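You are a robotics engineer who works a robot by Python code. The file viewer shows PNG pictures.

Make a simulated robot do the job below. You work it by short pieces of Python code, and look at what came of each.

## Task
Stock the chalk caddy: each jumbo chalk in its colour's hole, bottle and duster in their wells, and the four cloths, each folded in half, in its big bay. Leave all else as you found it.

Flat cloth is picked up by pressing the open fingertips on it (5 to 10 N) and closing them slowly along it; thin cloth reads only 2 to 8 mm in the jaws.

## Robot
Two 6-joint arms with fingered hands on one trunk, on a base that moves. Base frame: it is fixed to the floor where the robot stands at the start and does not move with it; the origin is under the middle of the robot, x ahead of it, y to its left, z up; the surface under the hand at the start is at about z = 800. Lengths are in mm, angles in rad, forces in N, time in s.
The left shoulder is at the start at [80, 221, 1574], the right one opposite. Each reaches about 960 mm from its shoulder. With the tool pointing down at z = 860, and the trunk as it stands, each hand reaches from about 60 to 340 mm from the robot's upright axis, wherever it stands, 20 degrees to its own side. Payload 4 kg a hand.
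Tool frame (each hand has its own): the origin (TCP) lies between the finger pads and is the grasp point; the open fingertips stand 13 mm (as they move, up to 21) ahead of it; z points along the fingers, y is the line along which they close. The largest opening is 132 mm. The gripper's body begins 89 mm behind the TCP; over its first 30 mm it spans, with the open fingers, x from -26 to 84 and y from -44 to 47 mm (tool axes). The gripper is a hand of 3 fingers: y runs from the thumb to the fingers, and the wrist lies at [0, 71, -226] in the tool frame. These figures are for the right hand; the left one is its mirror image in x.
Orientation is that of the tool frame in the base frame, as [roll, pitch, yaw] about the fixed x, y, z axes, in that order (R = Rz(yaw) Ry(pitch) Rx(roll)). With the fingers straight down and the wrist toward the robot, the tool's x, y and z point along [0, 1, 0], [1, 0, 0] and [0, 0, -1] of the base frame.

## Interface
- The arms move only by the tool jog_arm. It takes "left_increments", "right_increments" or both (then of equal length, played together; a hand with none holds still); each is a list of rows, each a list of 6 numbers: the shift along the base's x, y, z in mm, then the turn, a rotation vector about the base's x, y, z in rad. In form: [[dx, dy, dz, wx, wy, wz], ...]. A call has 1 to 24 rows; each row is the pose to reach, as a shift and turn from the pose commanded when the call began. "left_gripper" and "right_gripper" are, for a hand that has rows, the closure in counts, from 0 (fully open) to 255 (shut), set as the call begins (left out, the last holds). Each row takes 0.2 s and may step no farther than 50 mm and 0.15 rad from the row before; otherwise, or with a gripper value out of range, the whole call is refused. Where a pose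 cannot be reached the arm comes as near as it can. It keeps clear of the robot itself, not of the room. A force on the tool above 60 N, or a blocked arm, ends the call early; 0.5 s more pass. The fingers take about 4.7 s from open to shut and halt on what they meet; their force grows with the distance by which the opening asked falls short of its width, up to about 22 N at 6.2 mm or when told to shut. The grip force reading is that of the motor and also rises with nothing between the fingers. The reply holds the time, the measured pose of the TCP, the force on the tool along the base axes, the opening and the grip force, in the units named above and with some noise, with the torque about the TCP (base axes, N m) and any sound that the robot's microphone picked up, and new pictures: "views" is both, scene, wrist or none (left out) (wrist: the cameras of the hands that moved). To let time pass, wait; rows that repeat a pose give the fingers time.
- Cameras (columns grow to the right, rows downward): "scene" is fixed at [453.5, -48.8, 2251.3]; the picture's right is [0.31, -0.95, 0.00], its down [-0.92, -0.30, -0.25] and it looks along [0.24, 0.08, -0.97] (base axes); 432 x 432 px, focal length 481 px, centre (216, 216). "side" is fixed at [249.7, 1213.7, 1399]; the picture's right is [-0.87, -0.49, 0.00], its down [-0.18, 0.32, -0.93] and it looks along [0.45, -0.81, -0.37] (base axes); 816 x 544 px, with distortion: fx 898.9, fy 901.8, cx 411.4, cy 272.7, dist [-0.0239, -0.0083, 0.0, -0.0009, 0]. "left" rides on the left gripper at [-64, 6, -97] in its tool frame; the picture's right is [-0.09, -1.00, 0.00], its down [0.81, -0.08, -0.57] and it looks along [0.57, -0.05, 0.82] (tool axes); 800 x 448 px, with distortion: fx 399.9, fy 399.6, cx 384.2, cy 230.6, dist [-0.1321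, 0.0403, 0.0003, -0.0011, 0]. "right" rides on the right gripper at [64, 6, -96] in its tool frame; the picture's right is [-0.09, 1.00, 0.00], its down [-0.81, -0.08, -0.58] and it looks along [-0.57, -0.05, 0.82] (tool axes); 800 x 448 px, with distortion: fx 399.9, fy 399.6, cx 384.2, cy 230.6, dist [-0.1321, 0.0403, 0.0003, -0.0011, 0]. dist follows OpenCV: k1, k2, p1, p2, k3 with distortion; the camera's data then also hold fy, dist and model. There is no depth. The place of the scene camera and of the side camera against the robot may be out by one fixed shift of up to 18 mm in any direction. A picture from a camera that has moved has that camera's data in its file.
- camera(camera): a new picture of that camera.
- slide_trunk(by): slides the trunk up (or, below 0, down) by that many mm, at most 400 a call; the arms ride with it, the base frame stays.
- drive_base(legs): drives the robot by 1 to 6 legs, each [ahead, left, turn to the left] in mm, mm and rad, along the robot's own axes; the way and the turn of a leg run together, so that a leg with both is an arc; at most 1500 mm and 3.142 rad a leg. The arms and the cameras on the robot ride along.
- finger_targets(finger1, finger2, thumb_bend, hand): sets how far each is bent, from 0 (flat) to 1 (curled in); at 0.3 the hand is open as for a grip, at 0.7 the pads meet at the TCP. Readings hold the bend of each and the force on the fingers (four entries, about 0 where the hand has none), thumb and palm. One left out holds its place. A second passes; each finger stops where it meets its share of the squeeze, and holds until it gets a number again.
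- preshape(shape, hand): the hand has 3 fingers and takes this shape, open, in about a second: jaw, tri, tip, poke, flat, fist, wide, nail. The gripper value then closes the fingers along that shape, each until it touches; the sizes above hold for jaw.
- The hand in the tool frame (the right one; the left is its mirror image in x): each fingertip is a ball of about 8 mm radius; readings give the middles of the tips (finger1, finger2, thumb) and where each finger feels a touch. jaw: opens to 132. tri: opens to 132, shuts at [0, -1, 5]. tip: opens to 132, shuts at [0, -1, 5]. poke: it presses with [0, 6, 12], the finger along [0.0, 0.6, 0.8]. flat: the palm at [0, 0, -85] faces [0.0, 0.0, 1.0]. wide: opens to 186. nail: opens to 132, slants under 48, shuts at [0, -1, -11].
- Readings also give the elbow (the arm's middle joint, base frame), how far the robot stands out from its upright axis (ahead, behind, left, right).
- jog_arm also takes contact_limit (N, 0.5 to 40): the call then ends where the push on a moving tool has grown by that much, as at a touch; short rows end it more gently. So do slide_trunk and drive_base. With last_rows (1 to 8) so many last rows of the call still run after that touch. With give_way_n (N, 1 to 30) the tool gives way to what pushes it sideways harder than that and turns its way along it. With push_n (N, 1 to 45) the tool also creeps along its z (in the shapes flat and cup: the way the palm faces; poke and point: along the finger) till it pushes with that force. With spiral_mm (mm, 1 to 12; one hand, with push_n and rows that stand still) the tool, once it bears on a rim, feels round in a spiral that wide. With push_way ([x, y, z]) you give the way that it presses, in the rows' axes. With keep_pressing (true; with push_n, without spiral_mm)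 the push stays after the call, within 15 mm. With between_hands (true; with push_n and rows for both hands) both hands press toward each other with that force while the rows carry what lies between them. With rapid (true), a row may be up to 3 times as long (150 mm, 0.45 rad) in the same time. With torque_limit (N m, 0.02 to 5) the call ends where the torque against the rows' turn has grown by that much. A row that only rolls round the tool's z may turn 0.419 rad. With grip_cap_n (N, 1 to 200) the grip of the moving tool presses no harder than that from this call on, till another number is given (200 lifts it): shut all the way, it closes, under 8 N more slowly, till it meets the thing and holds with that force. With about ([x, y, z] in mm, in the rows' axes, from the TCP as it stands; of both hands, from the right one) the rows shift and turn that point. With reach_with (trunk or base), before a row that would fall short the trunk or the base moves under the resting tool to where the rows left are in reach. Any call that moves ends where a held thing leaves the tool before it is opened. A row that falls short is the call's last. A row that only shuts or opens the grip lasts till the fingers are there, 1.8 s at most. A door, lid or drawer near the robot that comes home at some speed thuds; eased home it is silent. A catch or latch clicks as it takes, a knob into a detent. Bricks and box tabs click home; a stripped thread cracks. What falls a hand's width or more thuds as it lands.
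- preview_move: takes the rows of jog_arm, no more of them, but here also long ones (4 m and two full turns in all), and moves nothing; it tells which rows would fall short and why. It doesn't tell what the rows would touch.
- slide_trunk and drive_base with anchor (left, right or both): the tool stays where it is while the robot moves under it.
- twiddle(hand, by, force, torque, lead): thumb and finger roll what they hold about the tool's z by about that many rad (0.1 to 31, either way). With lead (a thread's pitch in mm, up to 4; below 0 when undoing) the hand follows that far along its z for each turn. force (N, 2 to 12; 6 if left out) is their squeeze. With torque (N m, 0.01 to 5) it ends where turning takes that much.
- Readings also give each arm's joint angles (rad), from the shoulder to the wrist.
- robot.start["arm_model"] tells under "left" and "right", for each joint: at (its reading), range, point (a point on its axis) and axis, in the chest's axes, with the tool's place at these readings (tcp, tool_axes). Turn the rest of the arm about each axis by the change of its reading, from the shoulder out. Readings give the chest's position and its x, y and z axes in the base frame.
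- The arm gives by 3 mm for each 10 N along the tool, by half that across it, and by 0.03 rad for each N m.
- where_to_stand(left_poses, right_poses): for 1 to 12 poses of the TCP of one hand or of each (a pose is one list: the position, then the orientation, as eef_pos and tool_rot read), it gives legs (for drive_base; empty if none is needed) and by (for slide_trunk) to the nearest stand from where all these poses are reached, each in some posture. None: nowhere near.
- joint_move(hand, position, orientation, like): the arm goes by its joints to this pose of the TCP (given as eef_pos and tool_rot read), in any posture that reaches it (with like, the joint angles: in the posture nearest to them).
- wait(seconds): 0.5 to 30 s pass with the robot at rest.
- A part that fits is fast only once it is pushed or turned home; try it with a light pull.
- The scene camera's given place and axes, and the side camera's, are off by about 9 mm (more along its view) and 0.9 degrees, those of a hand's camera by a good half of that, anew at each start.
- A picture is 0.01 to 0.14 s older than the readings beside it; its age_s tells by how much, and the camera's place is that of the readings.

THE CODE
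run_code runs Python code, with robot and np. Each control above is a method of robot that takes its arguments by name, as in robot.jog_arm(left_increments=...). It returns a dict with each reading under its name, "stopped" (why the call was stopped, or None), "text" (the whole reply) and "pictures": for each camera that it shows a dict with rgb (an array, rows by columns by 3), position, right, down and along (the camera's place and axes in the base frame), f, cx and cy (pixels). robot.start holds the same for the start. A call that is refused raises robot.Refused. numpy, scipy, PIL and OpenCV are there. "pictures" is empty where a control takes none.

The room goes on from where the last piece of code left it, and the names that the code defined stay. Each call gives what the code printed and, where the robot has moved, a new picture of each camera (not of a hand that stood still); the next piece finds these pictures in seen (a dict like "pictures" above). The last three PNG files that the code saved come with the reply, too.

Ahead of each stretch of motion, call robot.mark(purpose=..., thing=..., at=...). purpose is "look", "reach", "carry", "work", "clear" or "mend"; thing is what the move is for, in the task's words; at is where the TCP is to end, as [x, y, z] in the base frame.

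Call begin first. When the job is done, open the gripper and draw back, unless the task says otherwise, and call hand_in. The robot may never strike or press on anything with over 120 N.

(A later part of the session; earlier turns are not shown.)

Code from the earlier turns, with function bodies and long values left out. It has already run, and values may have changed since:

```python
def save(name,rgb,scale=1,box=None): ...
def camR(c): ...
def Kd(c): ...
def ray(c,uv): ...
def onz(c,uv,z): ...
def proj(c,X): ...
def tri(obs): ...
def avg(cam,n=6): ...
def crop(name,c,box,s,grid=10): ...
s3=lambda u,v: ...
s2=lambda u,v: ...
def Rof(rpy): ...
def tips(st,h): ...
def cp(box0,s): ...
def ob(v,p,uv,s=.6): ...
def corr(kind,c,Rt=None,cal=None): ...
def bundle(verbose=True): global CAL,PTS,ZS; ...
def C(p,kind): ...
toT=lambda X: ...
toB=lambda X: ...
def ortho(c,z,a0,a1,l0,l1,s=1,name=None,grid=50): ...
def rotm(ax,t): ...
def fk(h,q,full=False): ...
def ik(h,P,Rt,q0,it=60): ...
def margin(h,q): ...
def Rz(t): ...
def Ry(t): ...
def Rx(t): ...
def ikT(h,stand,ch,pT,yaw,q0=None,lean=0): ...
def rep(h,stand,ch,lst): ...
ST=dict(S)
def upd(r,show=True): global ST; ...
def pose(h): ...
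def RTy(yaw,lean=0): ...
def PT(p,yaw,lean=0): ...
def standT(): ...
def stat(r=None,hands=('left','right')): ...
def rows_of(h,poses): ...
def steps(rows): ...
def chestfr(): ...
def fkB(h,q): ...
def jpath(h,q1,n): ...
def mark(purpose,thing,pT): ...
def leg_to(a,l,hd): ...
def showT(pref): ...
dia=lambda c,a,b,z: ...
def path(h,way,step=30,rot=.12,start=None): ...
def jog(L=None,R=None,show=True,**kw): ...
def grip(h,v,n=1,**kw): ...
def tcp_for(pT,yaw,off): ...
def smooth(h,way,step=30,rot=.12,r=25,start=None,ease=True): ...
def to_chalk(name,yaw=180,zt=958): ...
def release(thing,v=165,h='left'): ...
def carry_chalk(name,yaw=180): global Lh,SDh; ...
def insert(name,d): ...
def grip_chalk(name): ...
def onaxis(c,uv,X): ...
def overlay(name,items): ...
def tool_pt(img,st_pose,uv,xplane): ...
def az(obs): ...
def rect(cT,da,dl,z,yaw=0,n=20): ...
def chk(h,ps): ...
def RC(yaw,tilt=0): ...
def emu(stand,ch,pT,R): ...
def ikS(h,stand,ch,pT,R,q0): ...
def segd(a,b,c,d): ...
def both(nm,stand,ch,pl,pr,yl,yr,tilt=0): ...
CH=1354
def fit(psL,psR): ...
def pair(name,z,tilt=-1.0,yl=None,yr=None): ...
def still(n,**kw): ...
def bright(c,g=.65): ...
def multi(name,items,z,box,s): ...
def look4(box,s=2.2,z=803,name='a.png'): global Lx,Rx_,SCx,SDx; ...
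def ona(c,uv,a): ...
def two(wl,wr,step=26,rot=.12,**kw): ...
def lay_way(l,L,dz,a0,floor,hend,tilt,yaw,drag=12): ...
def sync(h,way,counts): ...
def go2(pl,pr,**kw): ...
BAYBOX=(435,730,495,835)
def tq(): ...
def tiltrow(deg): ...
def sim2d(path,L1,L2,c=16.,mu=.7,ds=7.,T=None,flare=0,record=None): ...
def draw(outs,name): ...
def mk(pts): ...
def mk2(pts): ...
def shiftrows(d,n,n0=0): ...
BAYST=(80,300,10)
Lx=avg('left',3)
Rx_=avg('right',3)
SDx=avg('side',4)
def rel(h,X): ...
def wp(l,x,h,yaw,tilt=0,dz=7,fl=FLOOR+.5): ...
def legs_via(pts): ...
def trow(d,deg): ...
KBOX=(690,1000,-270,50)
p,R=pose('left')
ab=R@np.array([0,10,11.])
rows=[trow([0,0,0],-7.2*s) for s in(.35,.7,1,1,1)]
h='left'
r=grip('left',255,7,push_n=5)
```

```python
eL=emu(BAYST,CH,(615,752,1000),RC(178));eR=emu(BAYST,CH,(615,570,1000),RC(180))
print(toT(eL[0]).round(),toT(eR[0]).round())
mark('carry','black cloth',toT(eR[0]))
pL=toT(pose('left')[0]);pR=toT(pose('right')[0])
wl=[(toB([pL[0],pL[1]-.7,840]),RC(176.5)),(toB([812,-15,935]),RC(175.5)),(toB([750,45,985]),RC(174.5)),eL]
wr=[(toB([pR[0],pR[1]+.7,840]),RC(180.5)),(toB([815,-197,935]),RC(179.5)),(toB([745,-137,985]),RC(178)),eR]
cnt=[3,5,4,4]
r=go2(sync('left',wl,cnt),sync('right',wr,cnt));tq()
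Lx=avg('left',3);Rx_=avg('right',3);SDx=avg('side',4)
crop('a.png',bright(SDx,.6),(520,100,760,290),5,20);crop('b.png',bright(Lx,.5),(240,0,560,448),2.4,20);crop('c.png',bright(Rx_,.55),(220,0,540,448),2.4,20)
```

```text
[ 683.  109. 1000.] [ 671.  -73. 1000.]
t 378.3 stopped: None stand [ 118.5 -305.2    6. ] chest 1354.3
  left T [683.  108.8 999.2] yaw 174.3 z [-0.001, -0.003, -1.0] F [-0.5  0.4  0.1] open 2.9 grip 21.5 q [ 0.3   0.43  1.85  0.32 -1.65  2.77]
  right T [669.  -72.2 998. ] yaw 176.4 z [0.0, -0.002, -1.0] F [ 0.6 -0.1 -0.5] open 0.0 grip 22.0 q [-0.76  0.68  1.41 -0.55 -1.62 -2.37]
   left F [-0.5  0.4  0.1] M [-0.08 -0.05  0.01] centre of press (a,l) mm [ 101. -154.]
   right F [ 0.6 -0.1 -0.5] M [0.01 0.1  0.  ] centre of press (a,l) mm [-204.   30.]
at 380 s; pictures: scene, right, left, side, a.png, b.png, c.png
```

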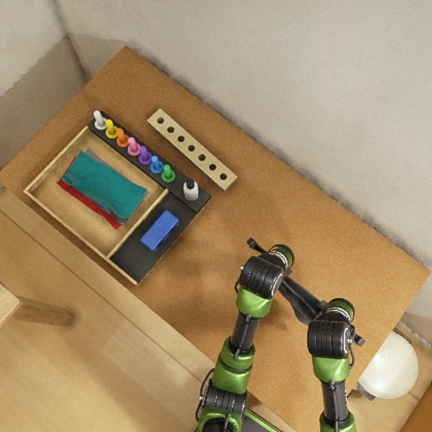

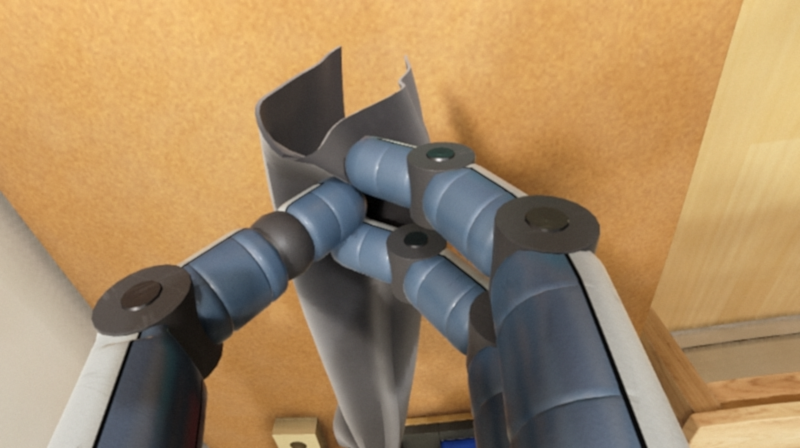

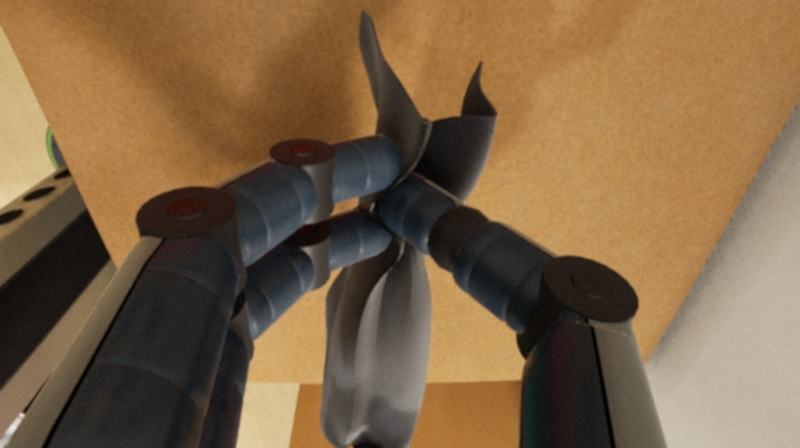

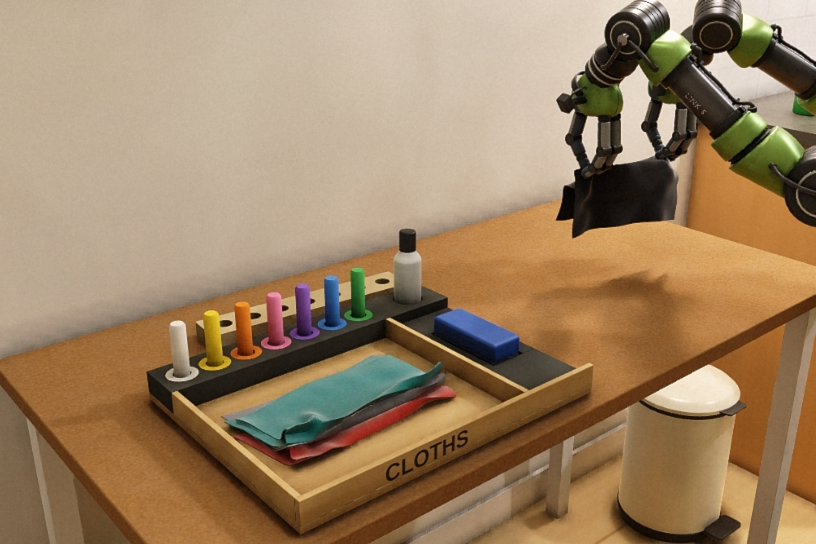

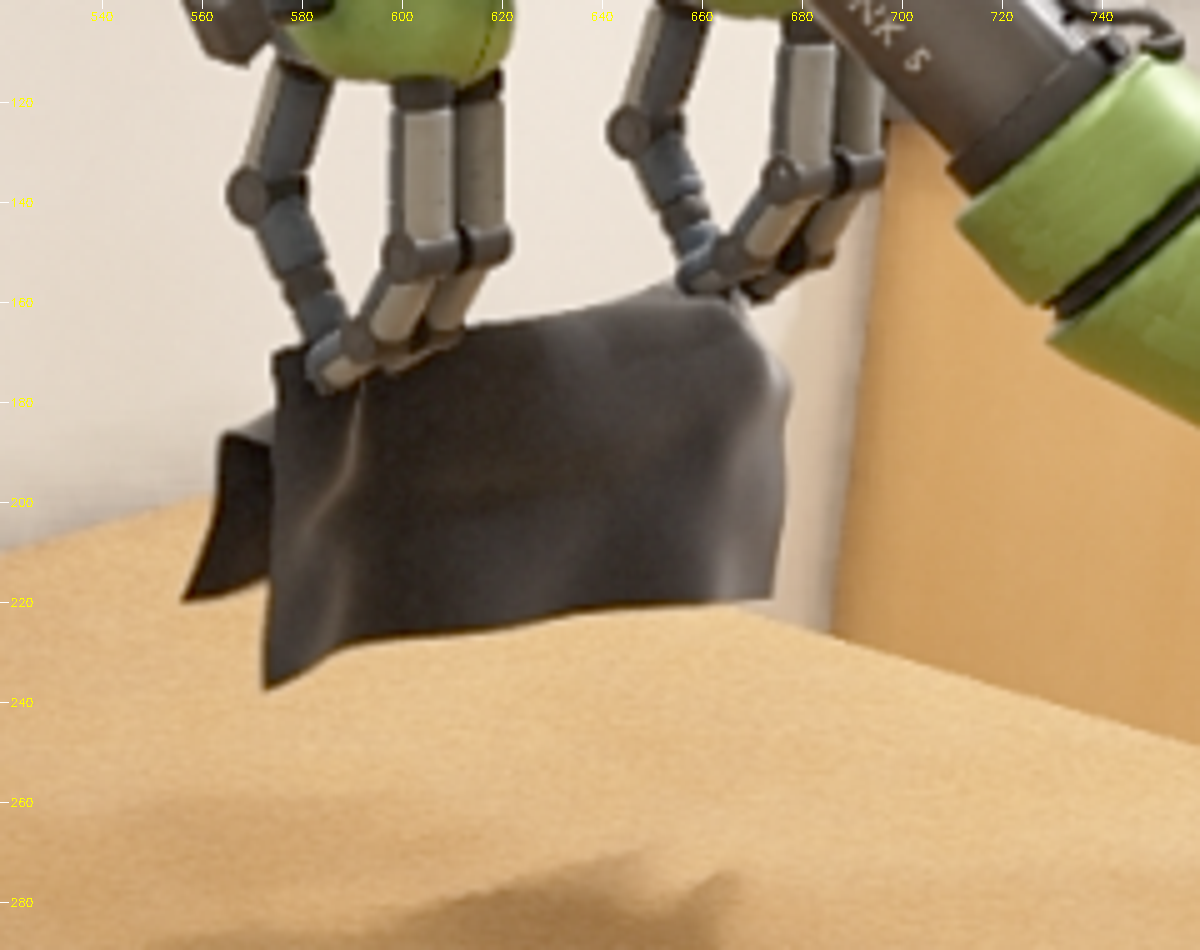

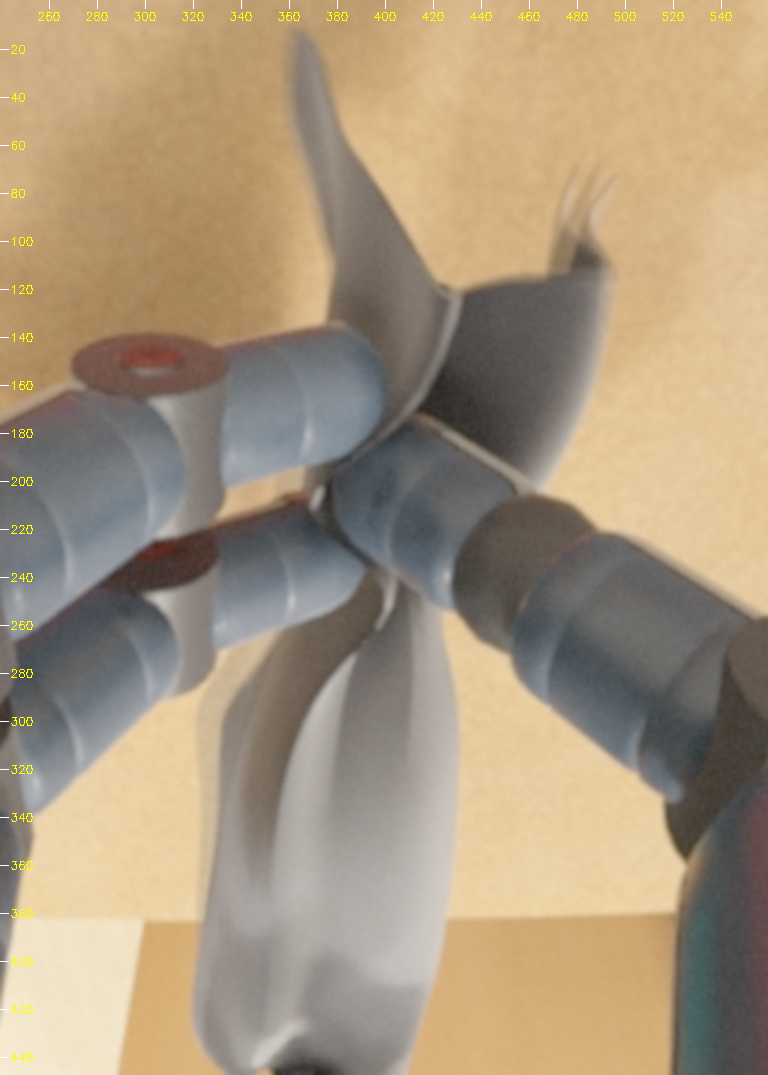

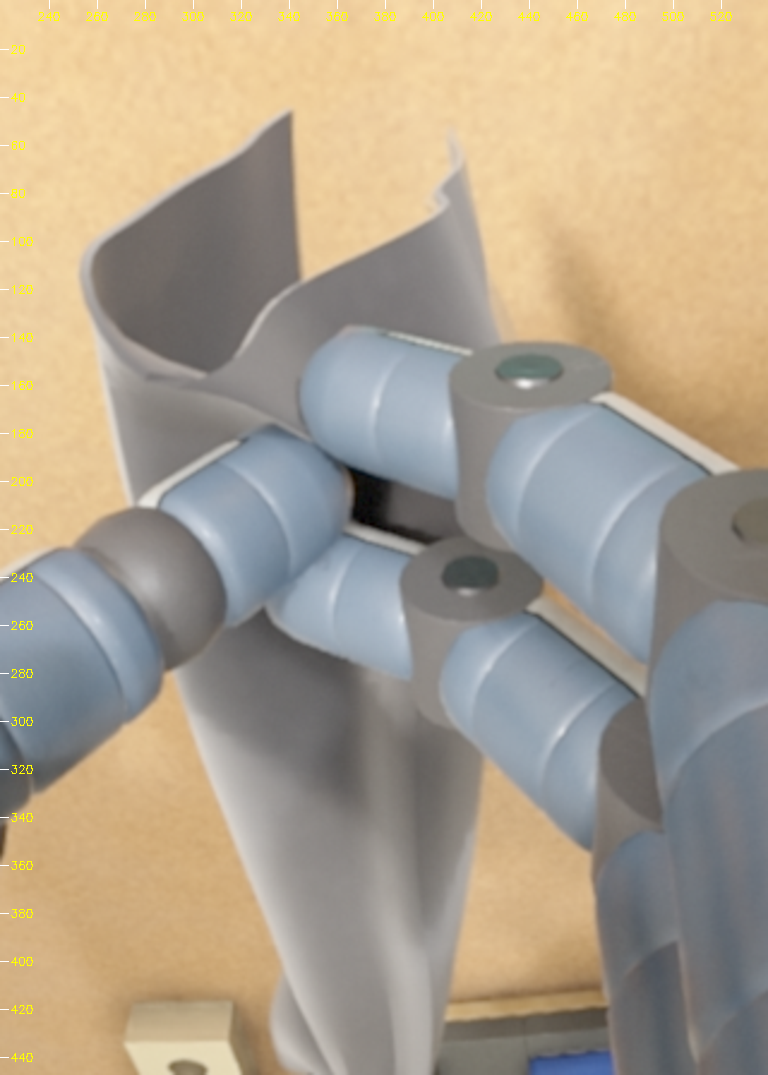

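```python
Lx=avg('left',2);Rx_=avg('right',2);SDx=avg('side',4);SCx=avg('scene',4)
cL,cR,cS=C(Lx,'left'),C(Rx_,'right'),C(SDx,'side')
for nm,h,obs in [('near-left','left',[(cS,(572.5,237.5)),(cL,(364,11))]),('far-left','left',[(cS,(556,220)),(cL,(485,66))]),('far-left knee','left',[(cS,(564,186.5)),(cL,(494,112))]),('near-right','right',[(cS,(674,219.5)),(cR,(408,56))]),('top-left','left',[(cS,(574.5,170)),(cL,(428,121))])]:
    X,e=tri(obs);print(nm,toT(X).round(),'ahead,left,below',rel(h,X),e)
for z in(870,880,890,900): X=onz(cR,(341,46),z);print('far-right if z',z,rel('right',X),proj(cS,X)[0].round(1),proj(cL,X)[0].round(0))
ortho(C(SCx,'scene'),950,590,770,-140,170,3,'a.png',25)
```

```text
near-left [679. 148. 894.] ahead,left,below [ -8.  39. 106.] [array([-0.5,  0. ]), array([-1.3,  1.2])]
far-left [736. 125. 904.] ahead,left,below [51. 22. 96.] [array([-0.5, -0.1]), array([-1.6,  1.2])]
far-left knee [726. 122. 963.] ahead,left,below [41. 18. 36.] [array([-0.6, -0. ]), array([-2.2,  1.6])]
near-right [648. -89. 881.] ahead,left,below [-20. -18. 117.] [array([-0., -0.]), array([ 0., -0.])]
top-left [699. 131. 998.] ahead,left,below [13. 24.  1.] [array([-0.5,  0.1]), array([-2.5,  2.3])]
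far-right if z 870 [ 14. -24. 128.] [660.1 219.8] [378. 331.]
far-right if z 880 [ 13. -25. 118.] [661.8 214.5] [377. 341.]
far-right if z 890 [ 12. -27. 108.] [663.5 209.1] [375. 352.]
far-right if z 900 [ 11. -29.  98.] [665.2 203.8] [374. 363.]
at 384 s; pictures: a.png
```

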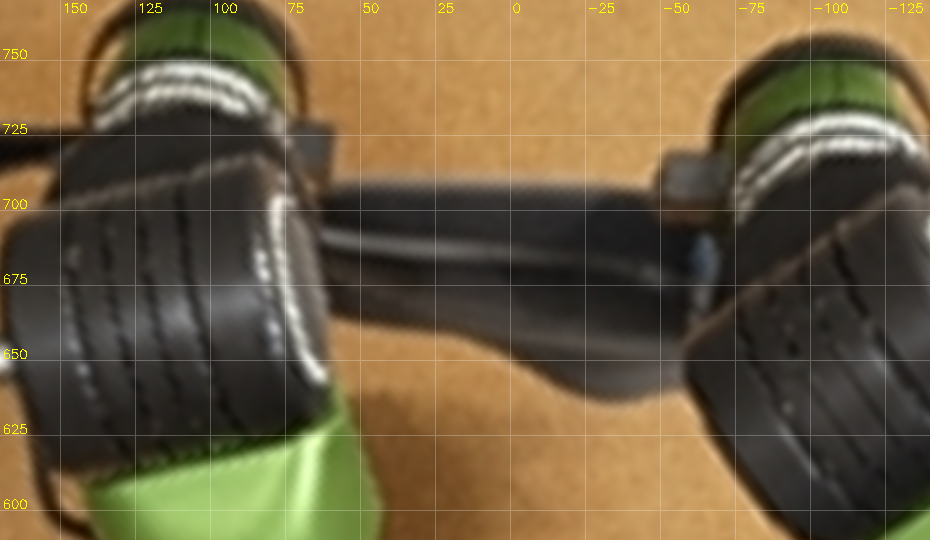

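```python
mark('carry','black cloth',[668,570,850])
upd(robot.drive_base(legs=[leg_to(*BAYST)]))
Lx=avg('left',2);Rx_=avg('right',2);SDx=avg('side',4)
crop('a.png',bright(SDx,.6),(200,220,480,480),4,20)
st=tuple(standT())
both('start',st,CH,(500,750,945),(500,570,957),178,180,-8)
both('end',st,CH,(665,750,848),(672,570,850),178,180,14)
```

```text
t 387.9 stopped: None stand [ 75.  302.   10.7] chest 1354.4
  left T [605.5 755.4 999.7] yaw 179.0 z [-0.002, -0.002, -1.0] F [ 0.1  0.5 -0.2] open 2.9 grip 21.7 q [ 0.3   0.43  1.85  0.32 -1.65  2.77]
  right T [606.  574.  998.1] yaw -179.1 z [-0.002, -0.0, -1.0] F [ 0.3  0.  -0.2] open 0.0 grip 21.9 q [-0.76  0.68  1.41 -0.54 -1.62 -2.37]
start     L [ 0.37  0.22  2.02  0.31 -1.75  2.68] 0.000 R [-0.87  0.54  1.55 -0.49 -1.77 -2.26] 0.000 m 0.26 0.24 forearms 165 elb [208. 595. 997.] [ 301.  294. 1052.]
end       L [ 0.29  0.28  1.53  0.49 -0.99  2.54] 0.000 R [-0.74  0.6   1.03 -0.81 -1.11 -2.04] 0.000 m 0.46 0.90 forearms 168 elb [ 233.  597. 1005.] [ 337.  294. 1068.]
at 389 s; pictures: scene, right, left, side, a.png
```

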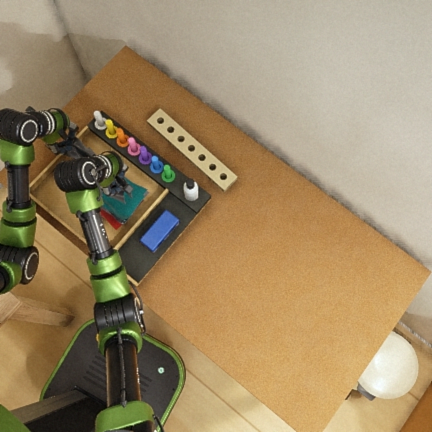

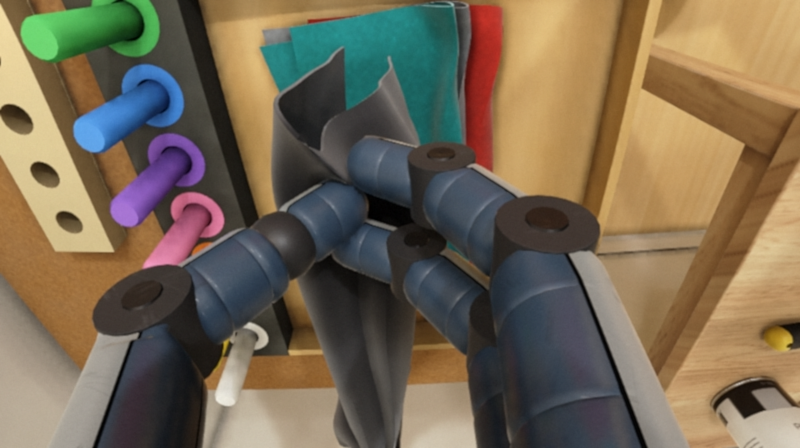

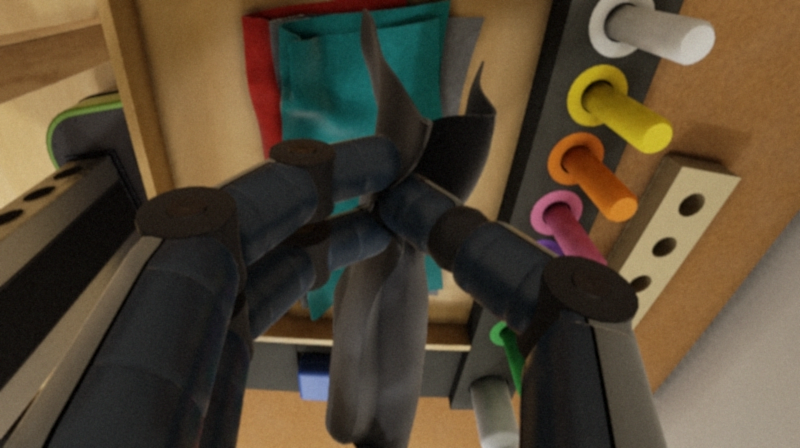

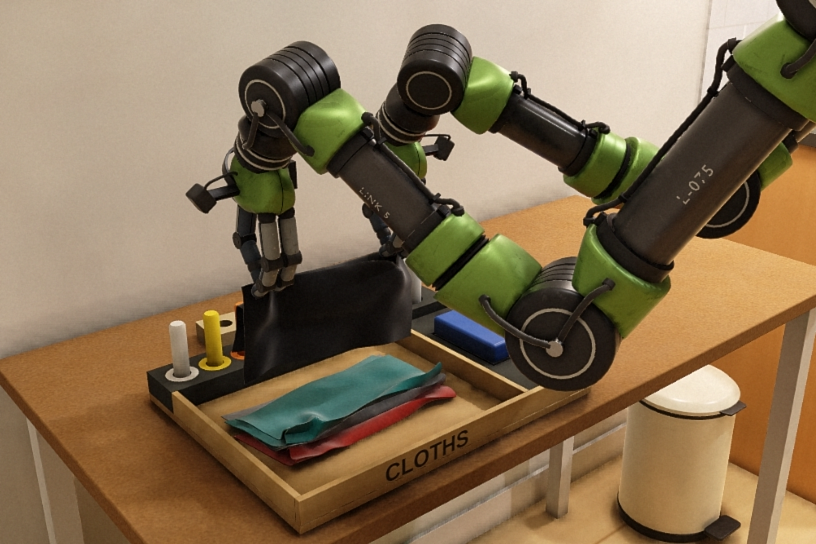

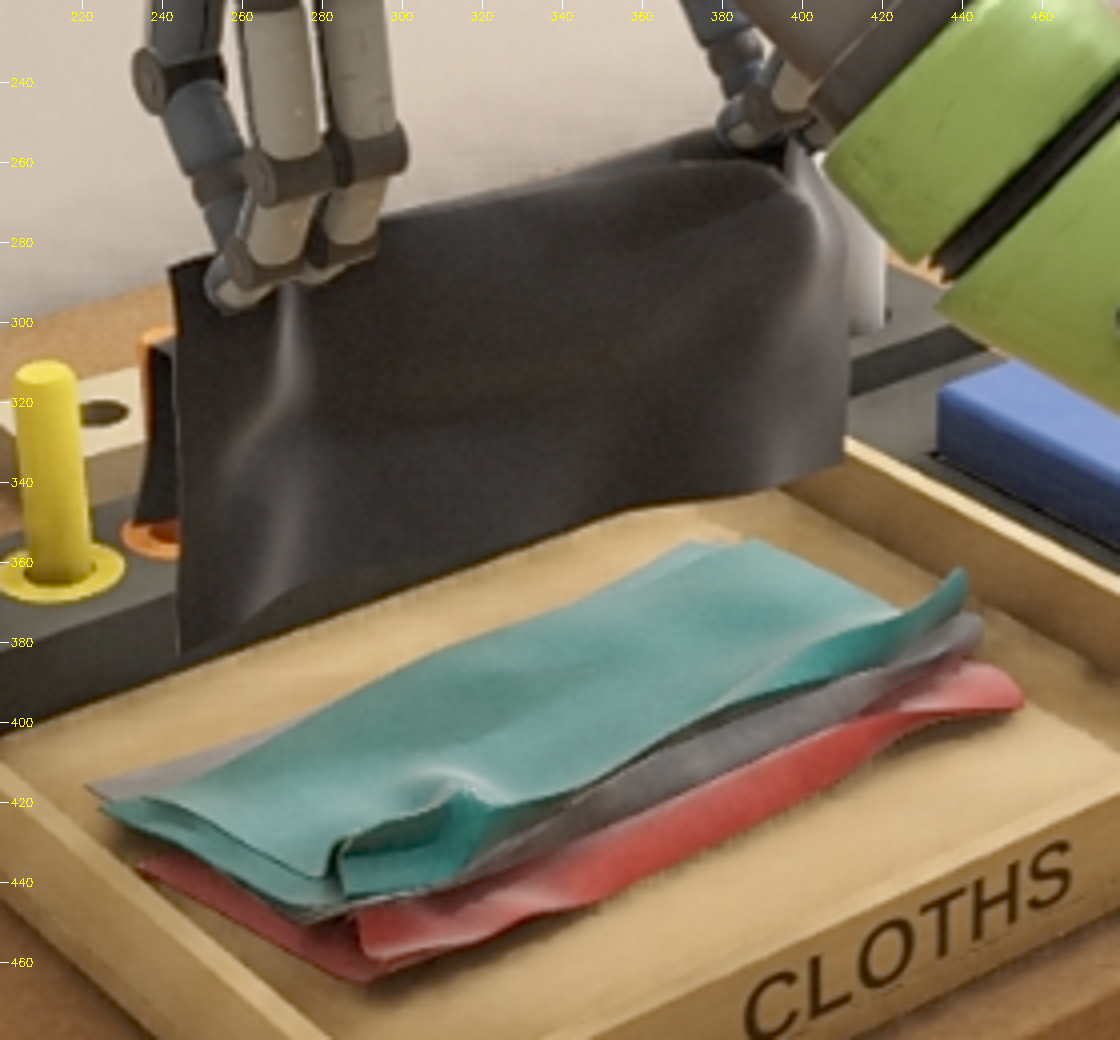

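```python
lL,lR=748,567.5
PL=[(530,975,0),(508,955,0),(511,941,0),(526,932,0),(555,927,0),(585,919,2)]
PR=[(530,982,0),(508,969,0),(511,959,0),(526,951,0),(555,944,0),(585,934,2)]
wl=[(toB([a,lL,z]),RC(178,t)) for a,z,t in PL];wr=[(toB([a,lR,z]),RC(180,t)) for a,z,t in PR]
cnt=[4,2,1,2,2,2]
r=go2(sync('left',wl,cnt),sync('right',wr,cnt));tq()
Lx=avg('left',3);Rx_=avg('right',3);SDx=avg('side',4)
crop('a.png',bright(SDx,.55),(200,260,480,480),4,20);crop('b.png',bright(Lx,.5),(200,0,560,448),2.4,20);crop('c.png',bright(Rx_,.55),(220,0,580,448),2.4,20)
```

```text
t 392.2 stopped: None stand [ 75.  302.   10.7] chest 1354.3
  left T [584.9 749.2 918.6] yaw 178.0 z [0.034, 0.001, -0.999] F [-1.3  0.6  0.4] open 2.9 grip 21.9 q [ 0.32  0.26  1.84  0.35 -1.45  2.68]
  right T [585.3 568.8 934. ] yaw 180.0 z [0.034, -0.0, -0.999] F [ 0.3 -0.4 -0.2] open 0.0 grip 21.8 q [-0.8   0.56  1.42 -0.59 -1.53 -2.27]
   left F [-1.3  0.6  0.4] M [-0.15 -0.17  0.01] centre of press (a,l) mm [ 348. -296.]
   right F [ 0.3 -0.4 -0.2] M [ 0.08 -0.01  0.  ] centre of press (a,l) mm [ 25. 159.]
at 393 s; pictures: scene, right, left, side, a.png, b.png, c.png
```

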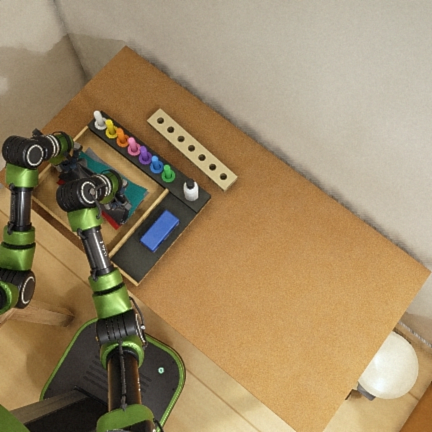

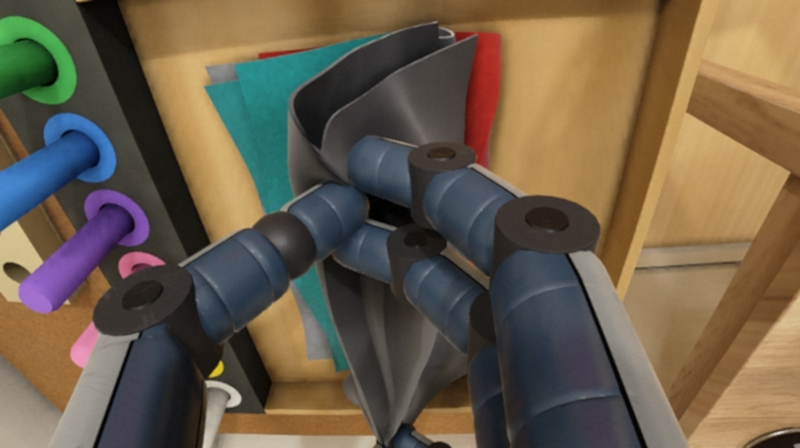

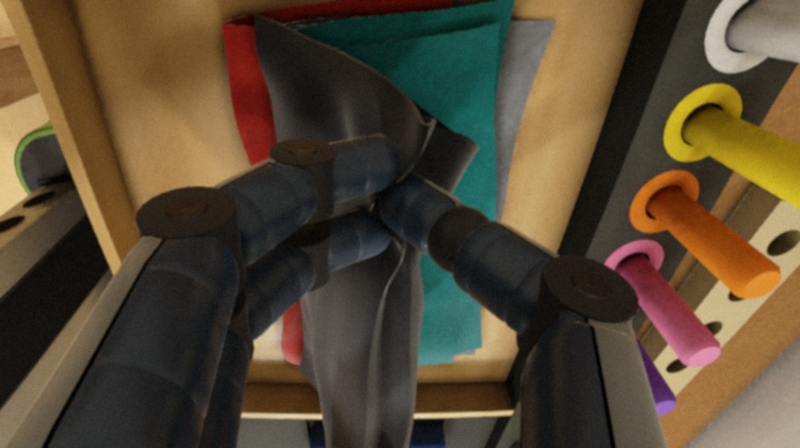

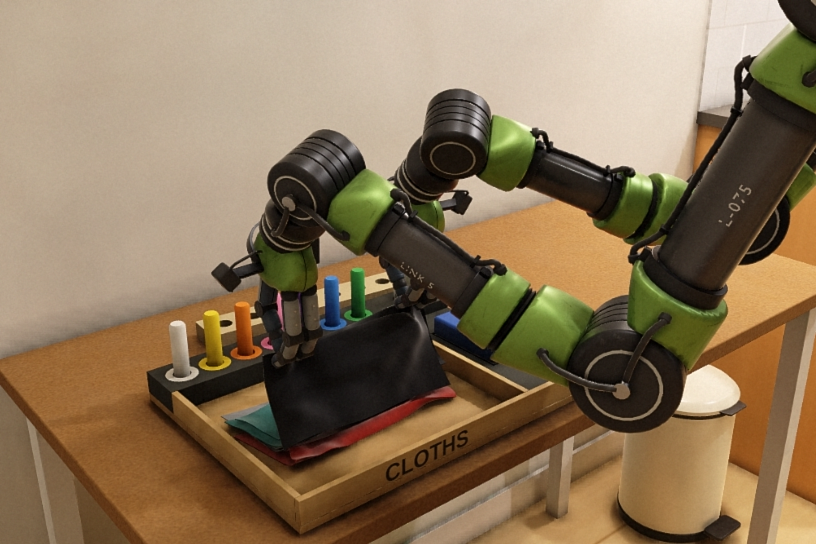

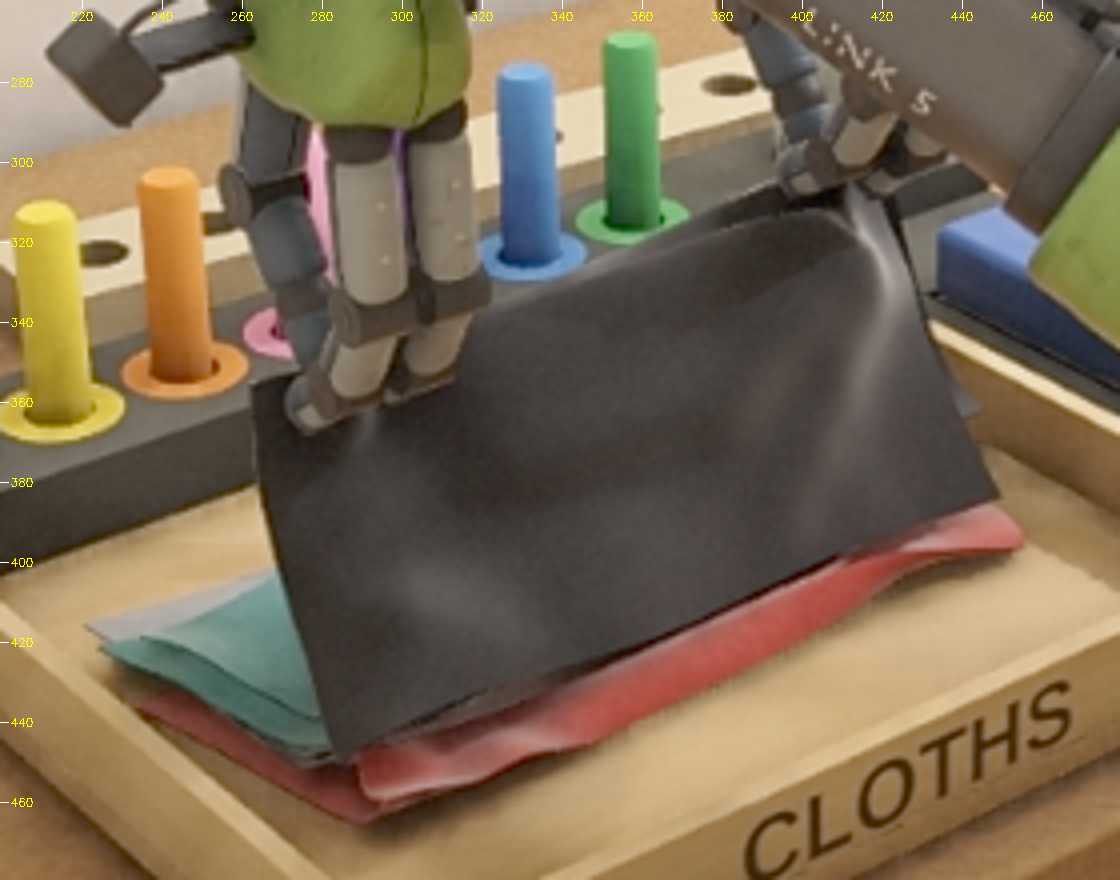

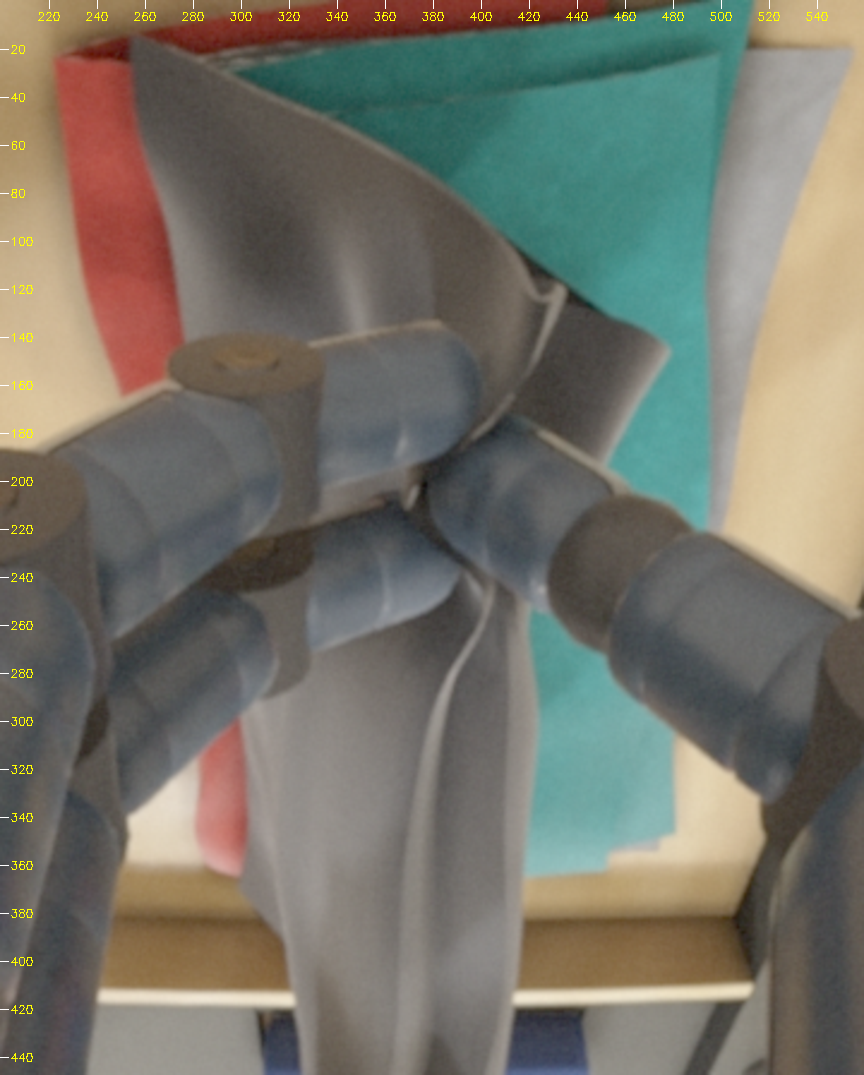

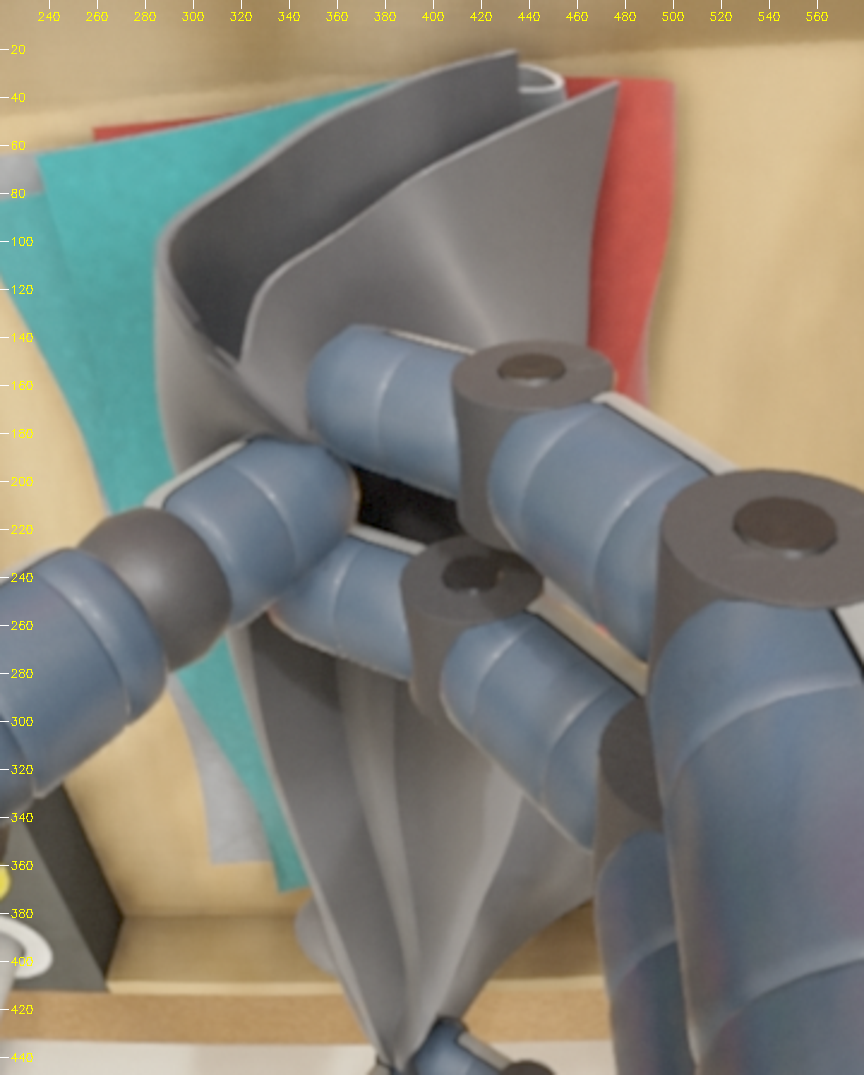

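```python
PL=[(606,905,5),(626,888,8),(643,870,11),(654,853,13)]
PR=[(610,917,5),(633,896,8),(652,874,11),(664,854,13)]
wl=[(toB([a,749,z]),RC(178,t)) for a,z,t in PL];wr=[(toB([a,568,z]),RC(180,t)) for a,z,t in PR]
cnt=[2,2,2,3]
r=go2(sync('left',wl,cnt),sync('right',wr,cnt));tq()
look4(BAYBOX,s=2.0,z=832)
crop('b.png',bright(Lx,.5),(60,0,560,448),2,20);crop('c.png',bright(Rx_,.55),(220,0,720,448),2,20)
```

```text
t 399.1 stopped: None stand [ 75.  302.   10.7] chest 1354.3
  left T [653.8 749.1 852.5] yaw 177.8 z [0.224, -0.009, -0.974] F [-0.9  0.4  0.8] open 2.9 grip 22.1 q [ 0.29  0.26  1.58  0.48 -1.04  2.55]
  right T [663.5 567.8 853.4] yaw 179.9 z [0.225, 0.002, -0.974] F [-0.7 -0.7 -0.8] open 0.0 grip 21.7 q [-0.74  0.58  1.09 -0.78 -1.15 -2.07]
   left F [-0.9  0.4  0.8] M [-0.13 -0.05 -0.01] centre of press (a,l) mm [  62. -164.]
   right F [-0.7 -0.7 -0.8] M [ 0.13 -0.13  0.07] centre of press (a,l) mm [268. 251.]
at 401 s; pictures: scene, right, left, side, a.png, b.png, c.png
```

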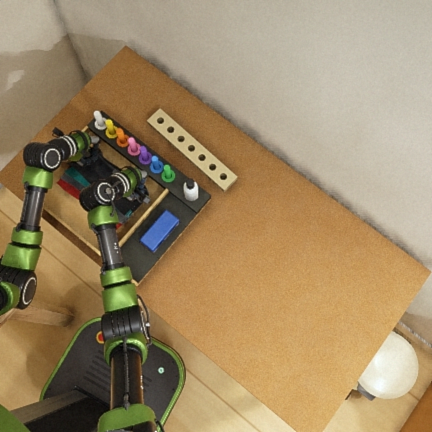

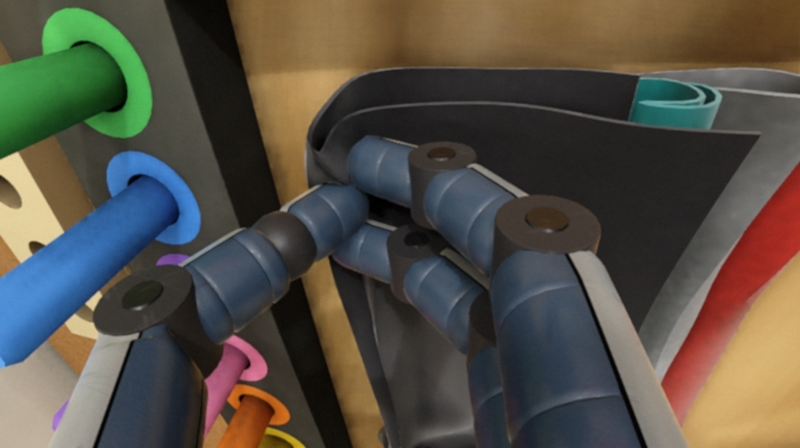

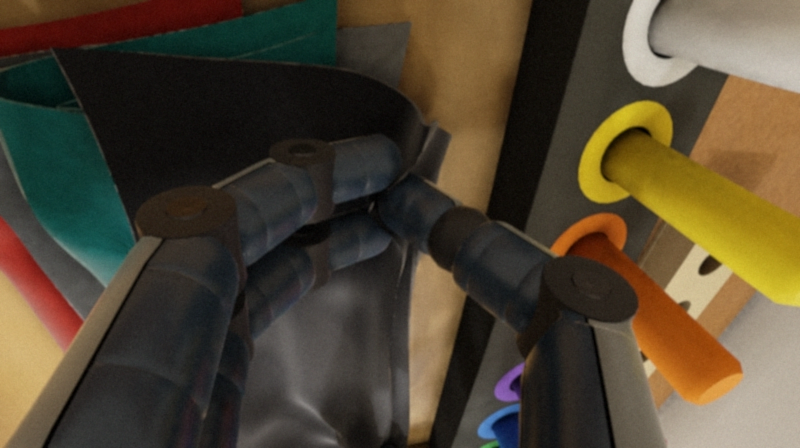

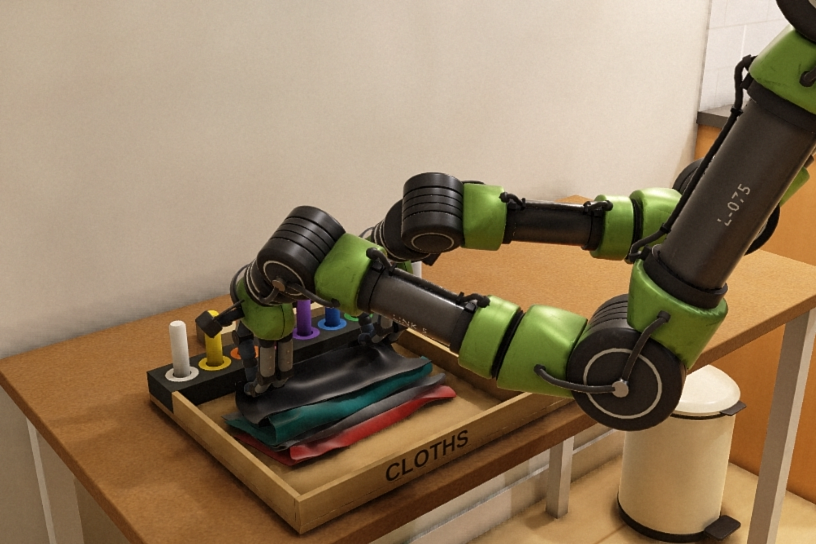

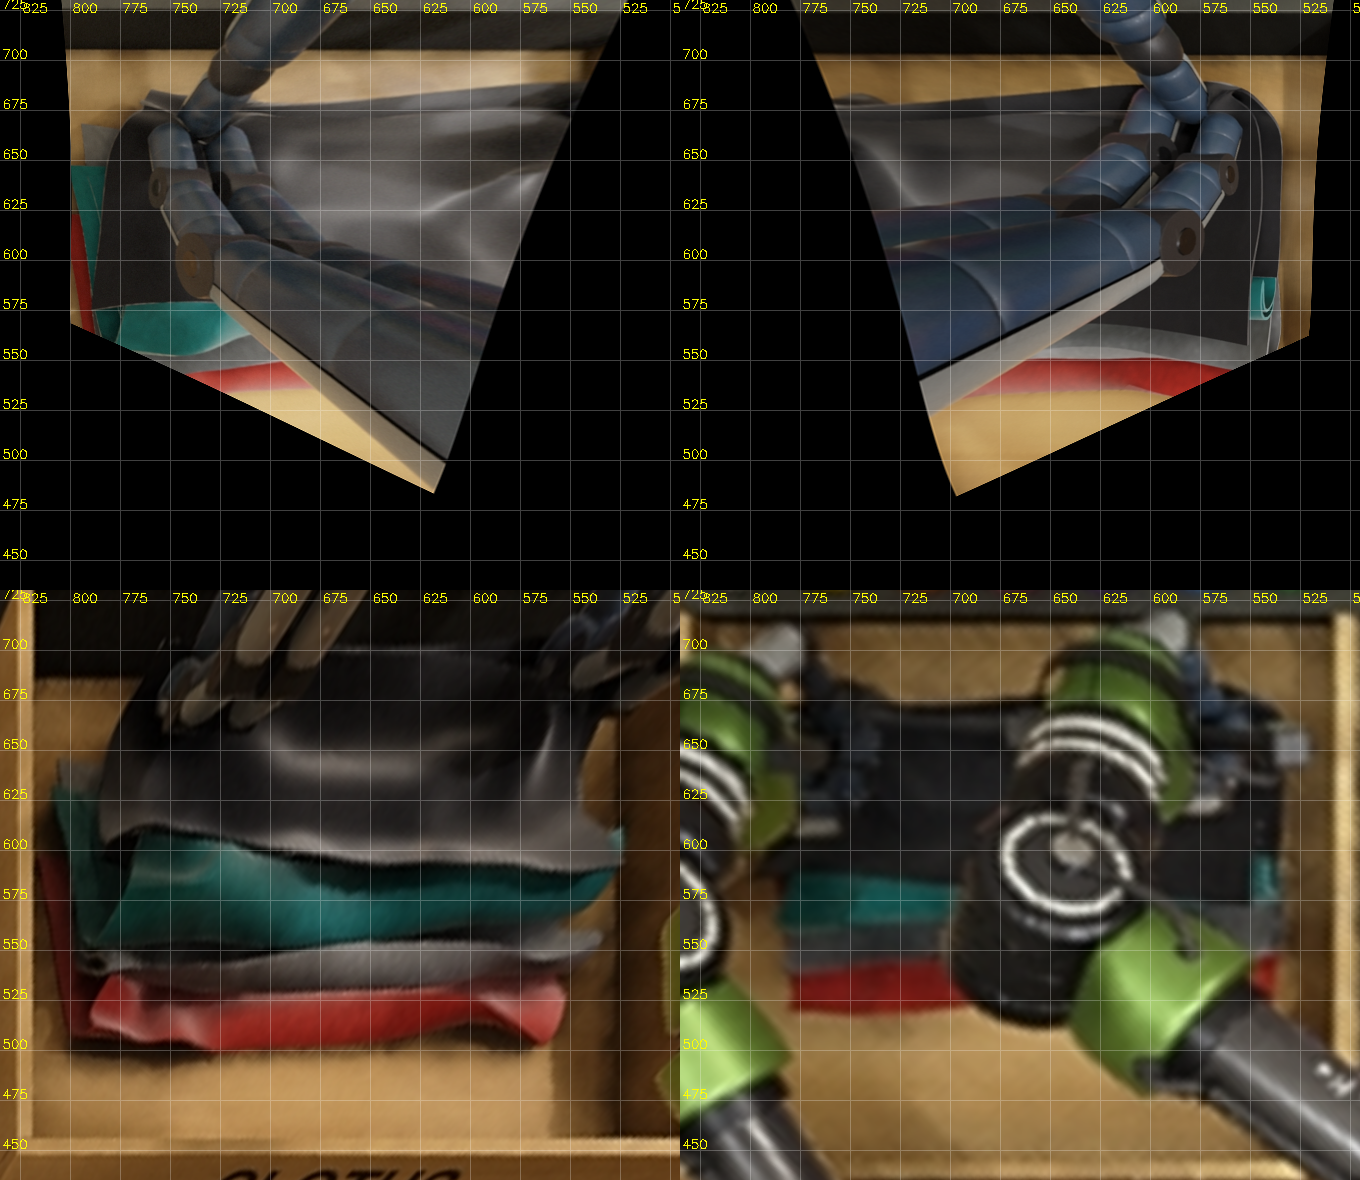

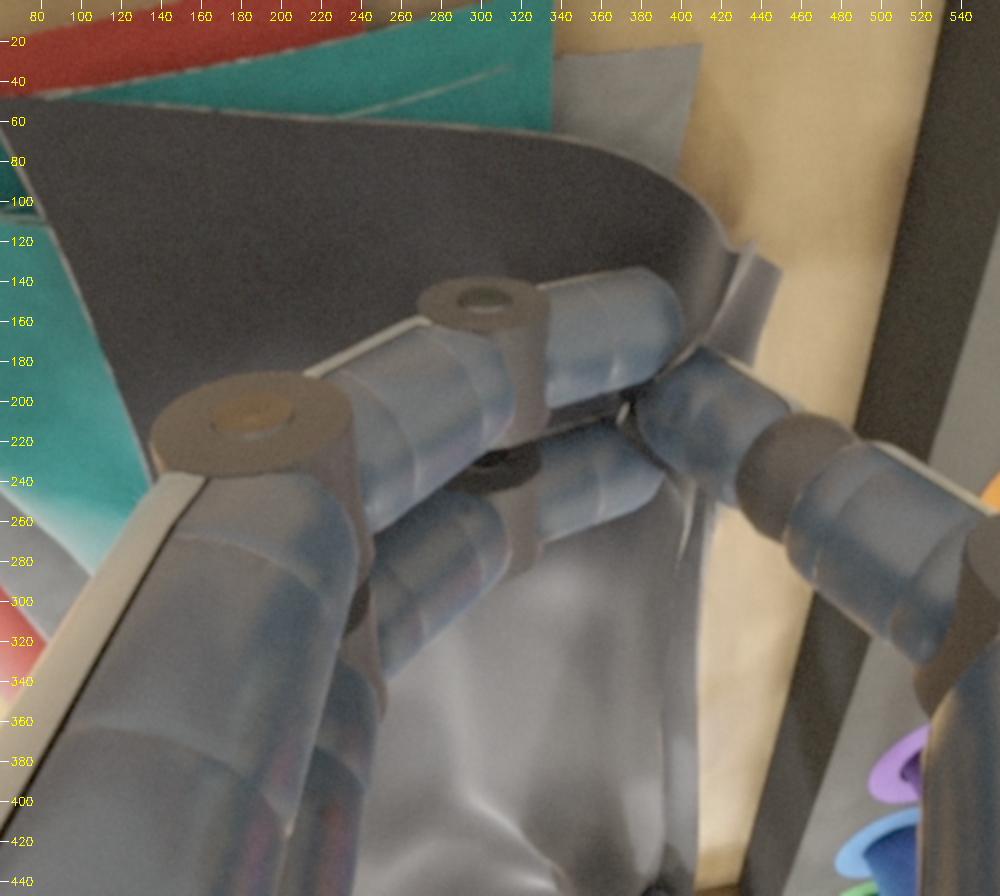

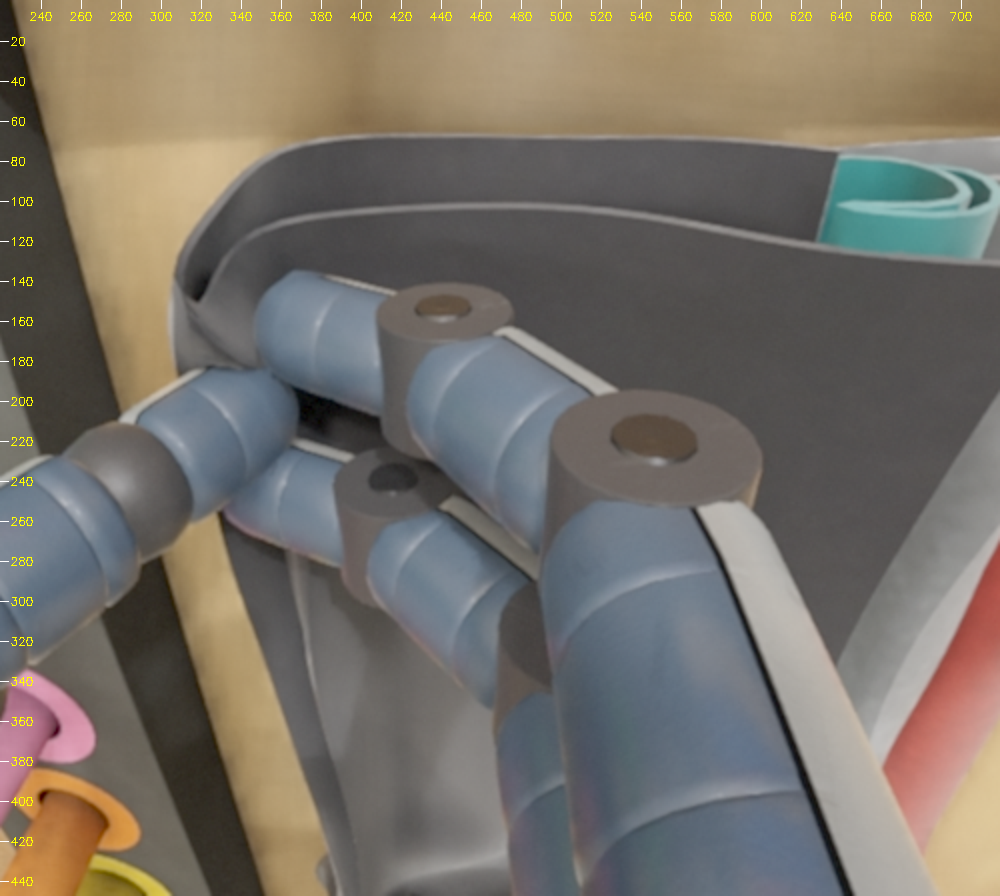

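```python
crop('a.png',bright(SDx,.5),(215,320,465,470),5.2,10);crop('b.png',bright(Rx_,.6),(560,40,800,260),4,20);crop('c.png',bright(Lx,.5),(0,20,260,360),3,20)
cL,cR,cS=C(Lx,'left'),C(Rx_,'right'),C(SDx,'side')
for nm,c,uv in[('black top right',cR,(760,133)),('black bottom right',cR,(638,77)),('teal curl back',cR,(720,95)),('teal lip',cR,(640,102)),('black top left',cL,(52,48))]:
    print(nm,[(toT(onz(c,uv,z)).round().tolist(),proj(cS,onz(c,uv,z))[0].round().tolist()) for z in(838,846,854)])
```

```text
black top right [([562.0, 549.0, 838.0], [432.0, 371.0]), ([567.0, 546.0, 846.0], [432.0, 363.0]), ([572.0, 543.0, 854.0], [431.0, 355.0])]
black bottom right [([594.0, 536.0, 838.0], [424.0, 359.0]), ([596.0, 534.0, 846.0], [424.0, 352.0]), ([599.0, 532.0, 854.0], [424.0, 345.0])]
teal curl back [([574.0, 540.0, 838.0], [432.0, 365.0]), ([578.0, 537.0, 846.0], [431.0, 358.0]), ([582.0, 535.0, 854.0], [430.0, 351.0])]
teal lip [([592.0, 542.0, 838.0], [421.0, 361.0]), ([595.0, 539.0, 846.0], [421.0, 354.0]), ([598.0, 537.0, 854.0], [421.0, 347.0])]
black top left [([578.0, 790.0, 838.0], [262.0, 430.0]), ([582.0, 792.0, 846.0], [259.0, 423.0]), ([586.0, 793.0, 854.0], [255.0, 416.0])]
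at 401 s; pictures: a.png, b.png, c.png
```

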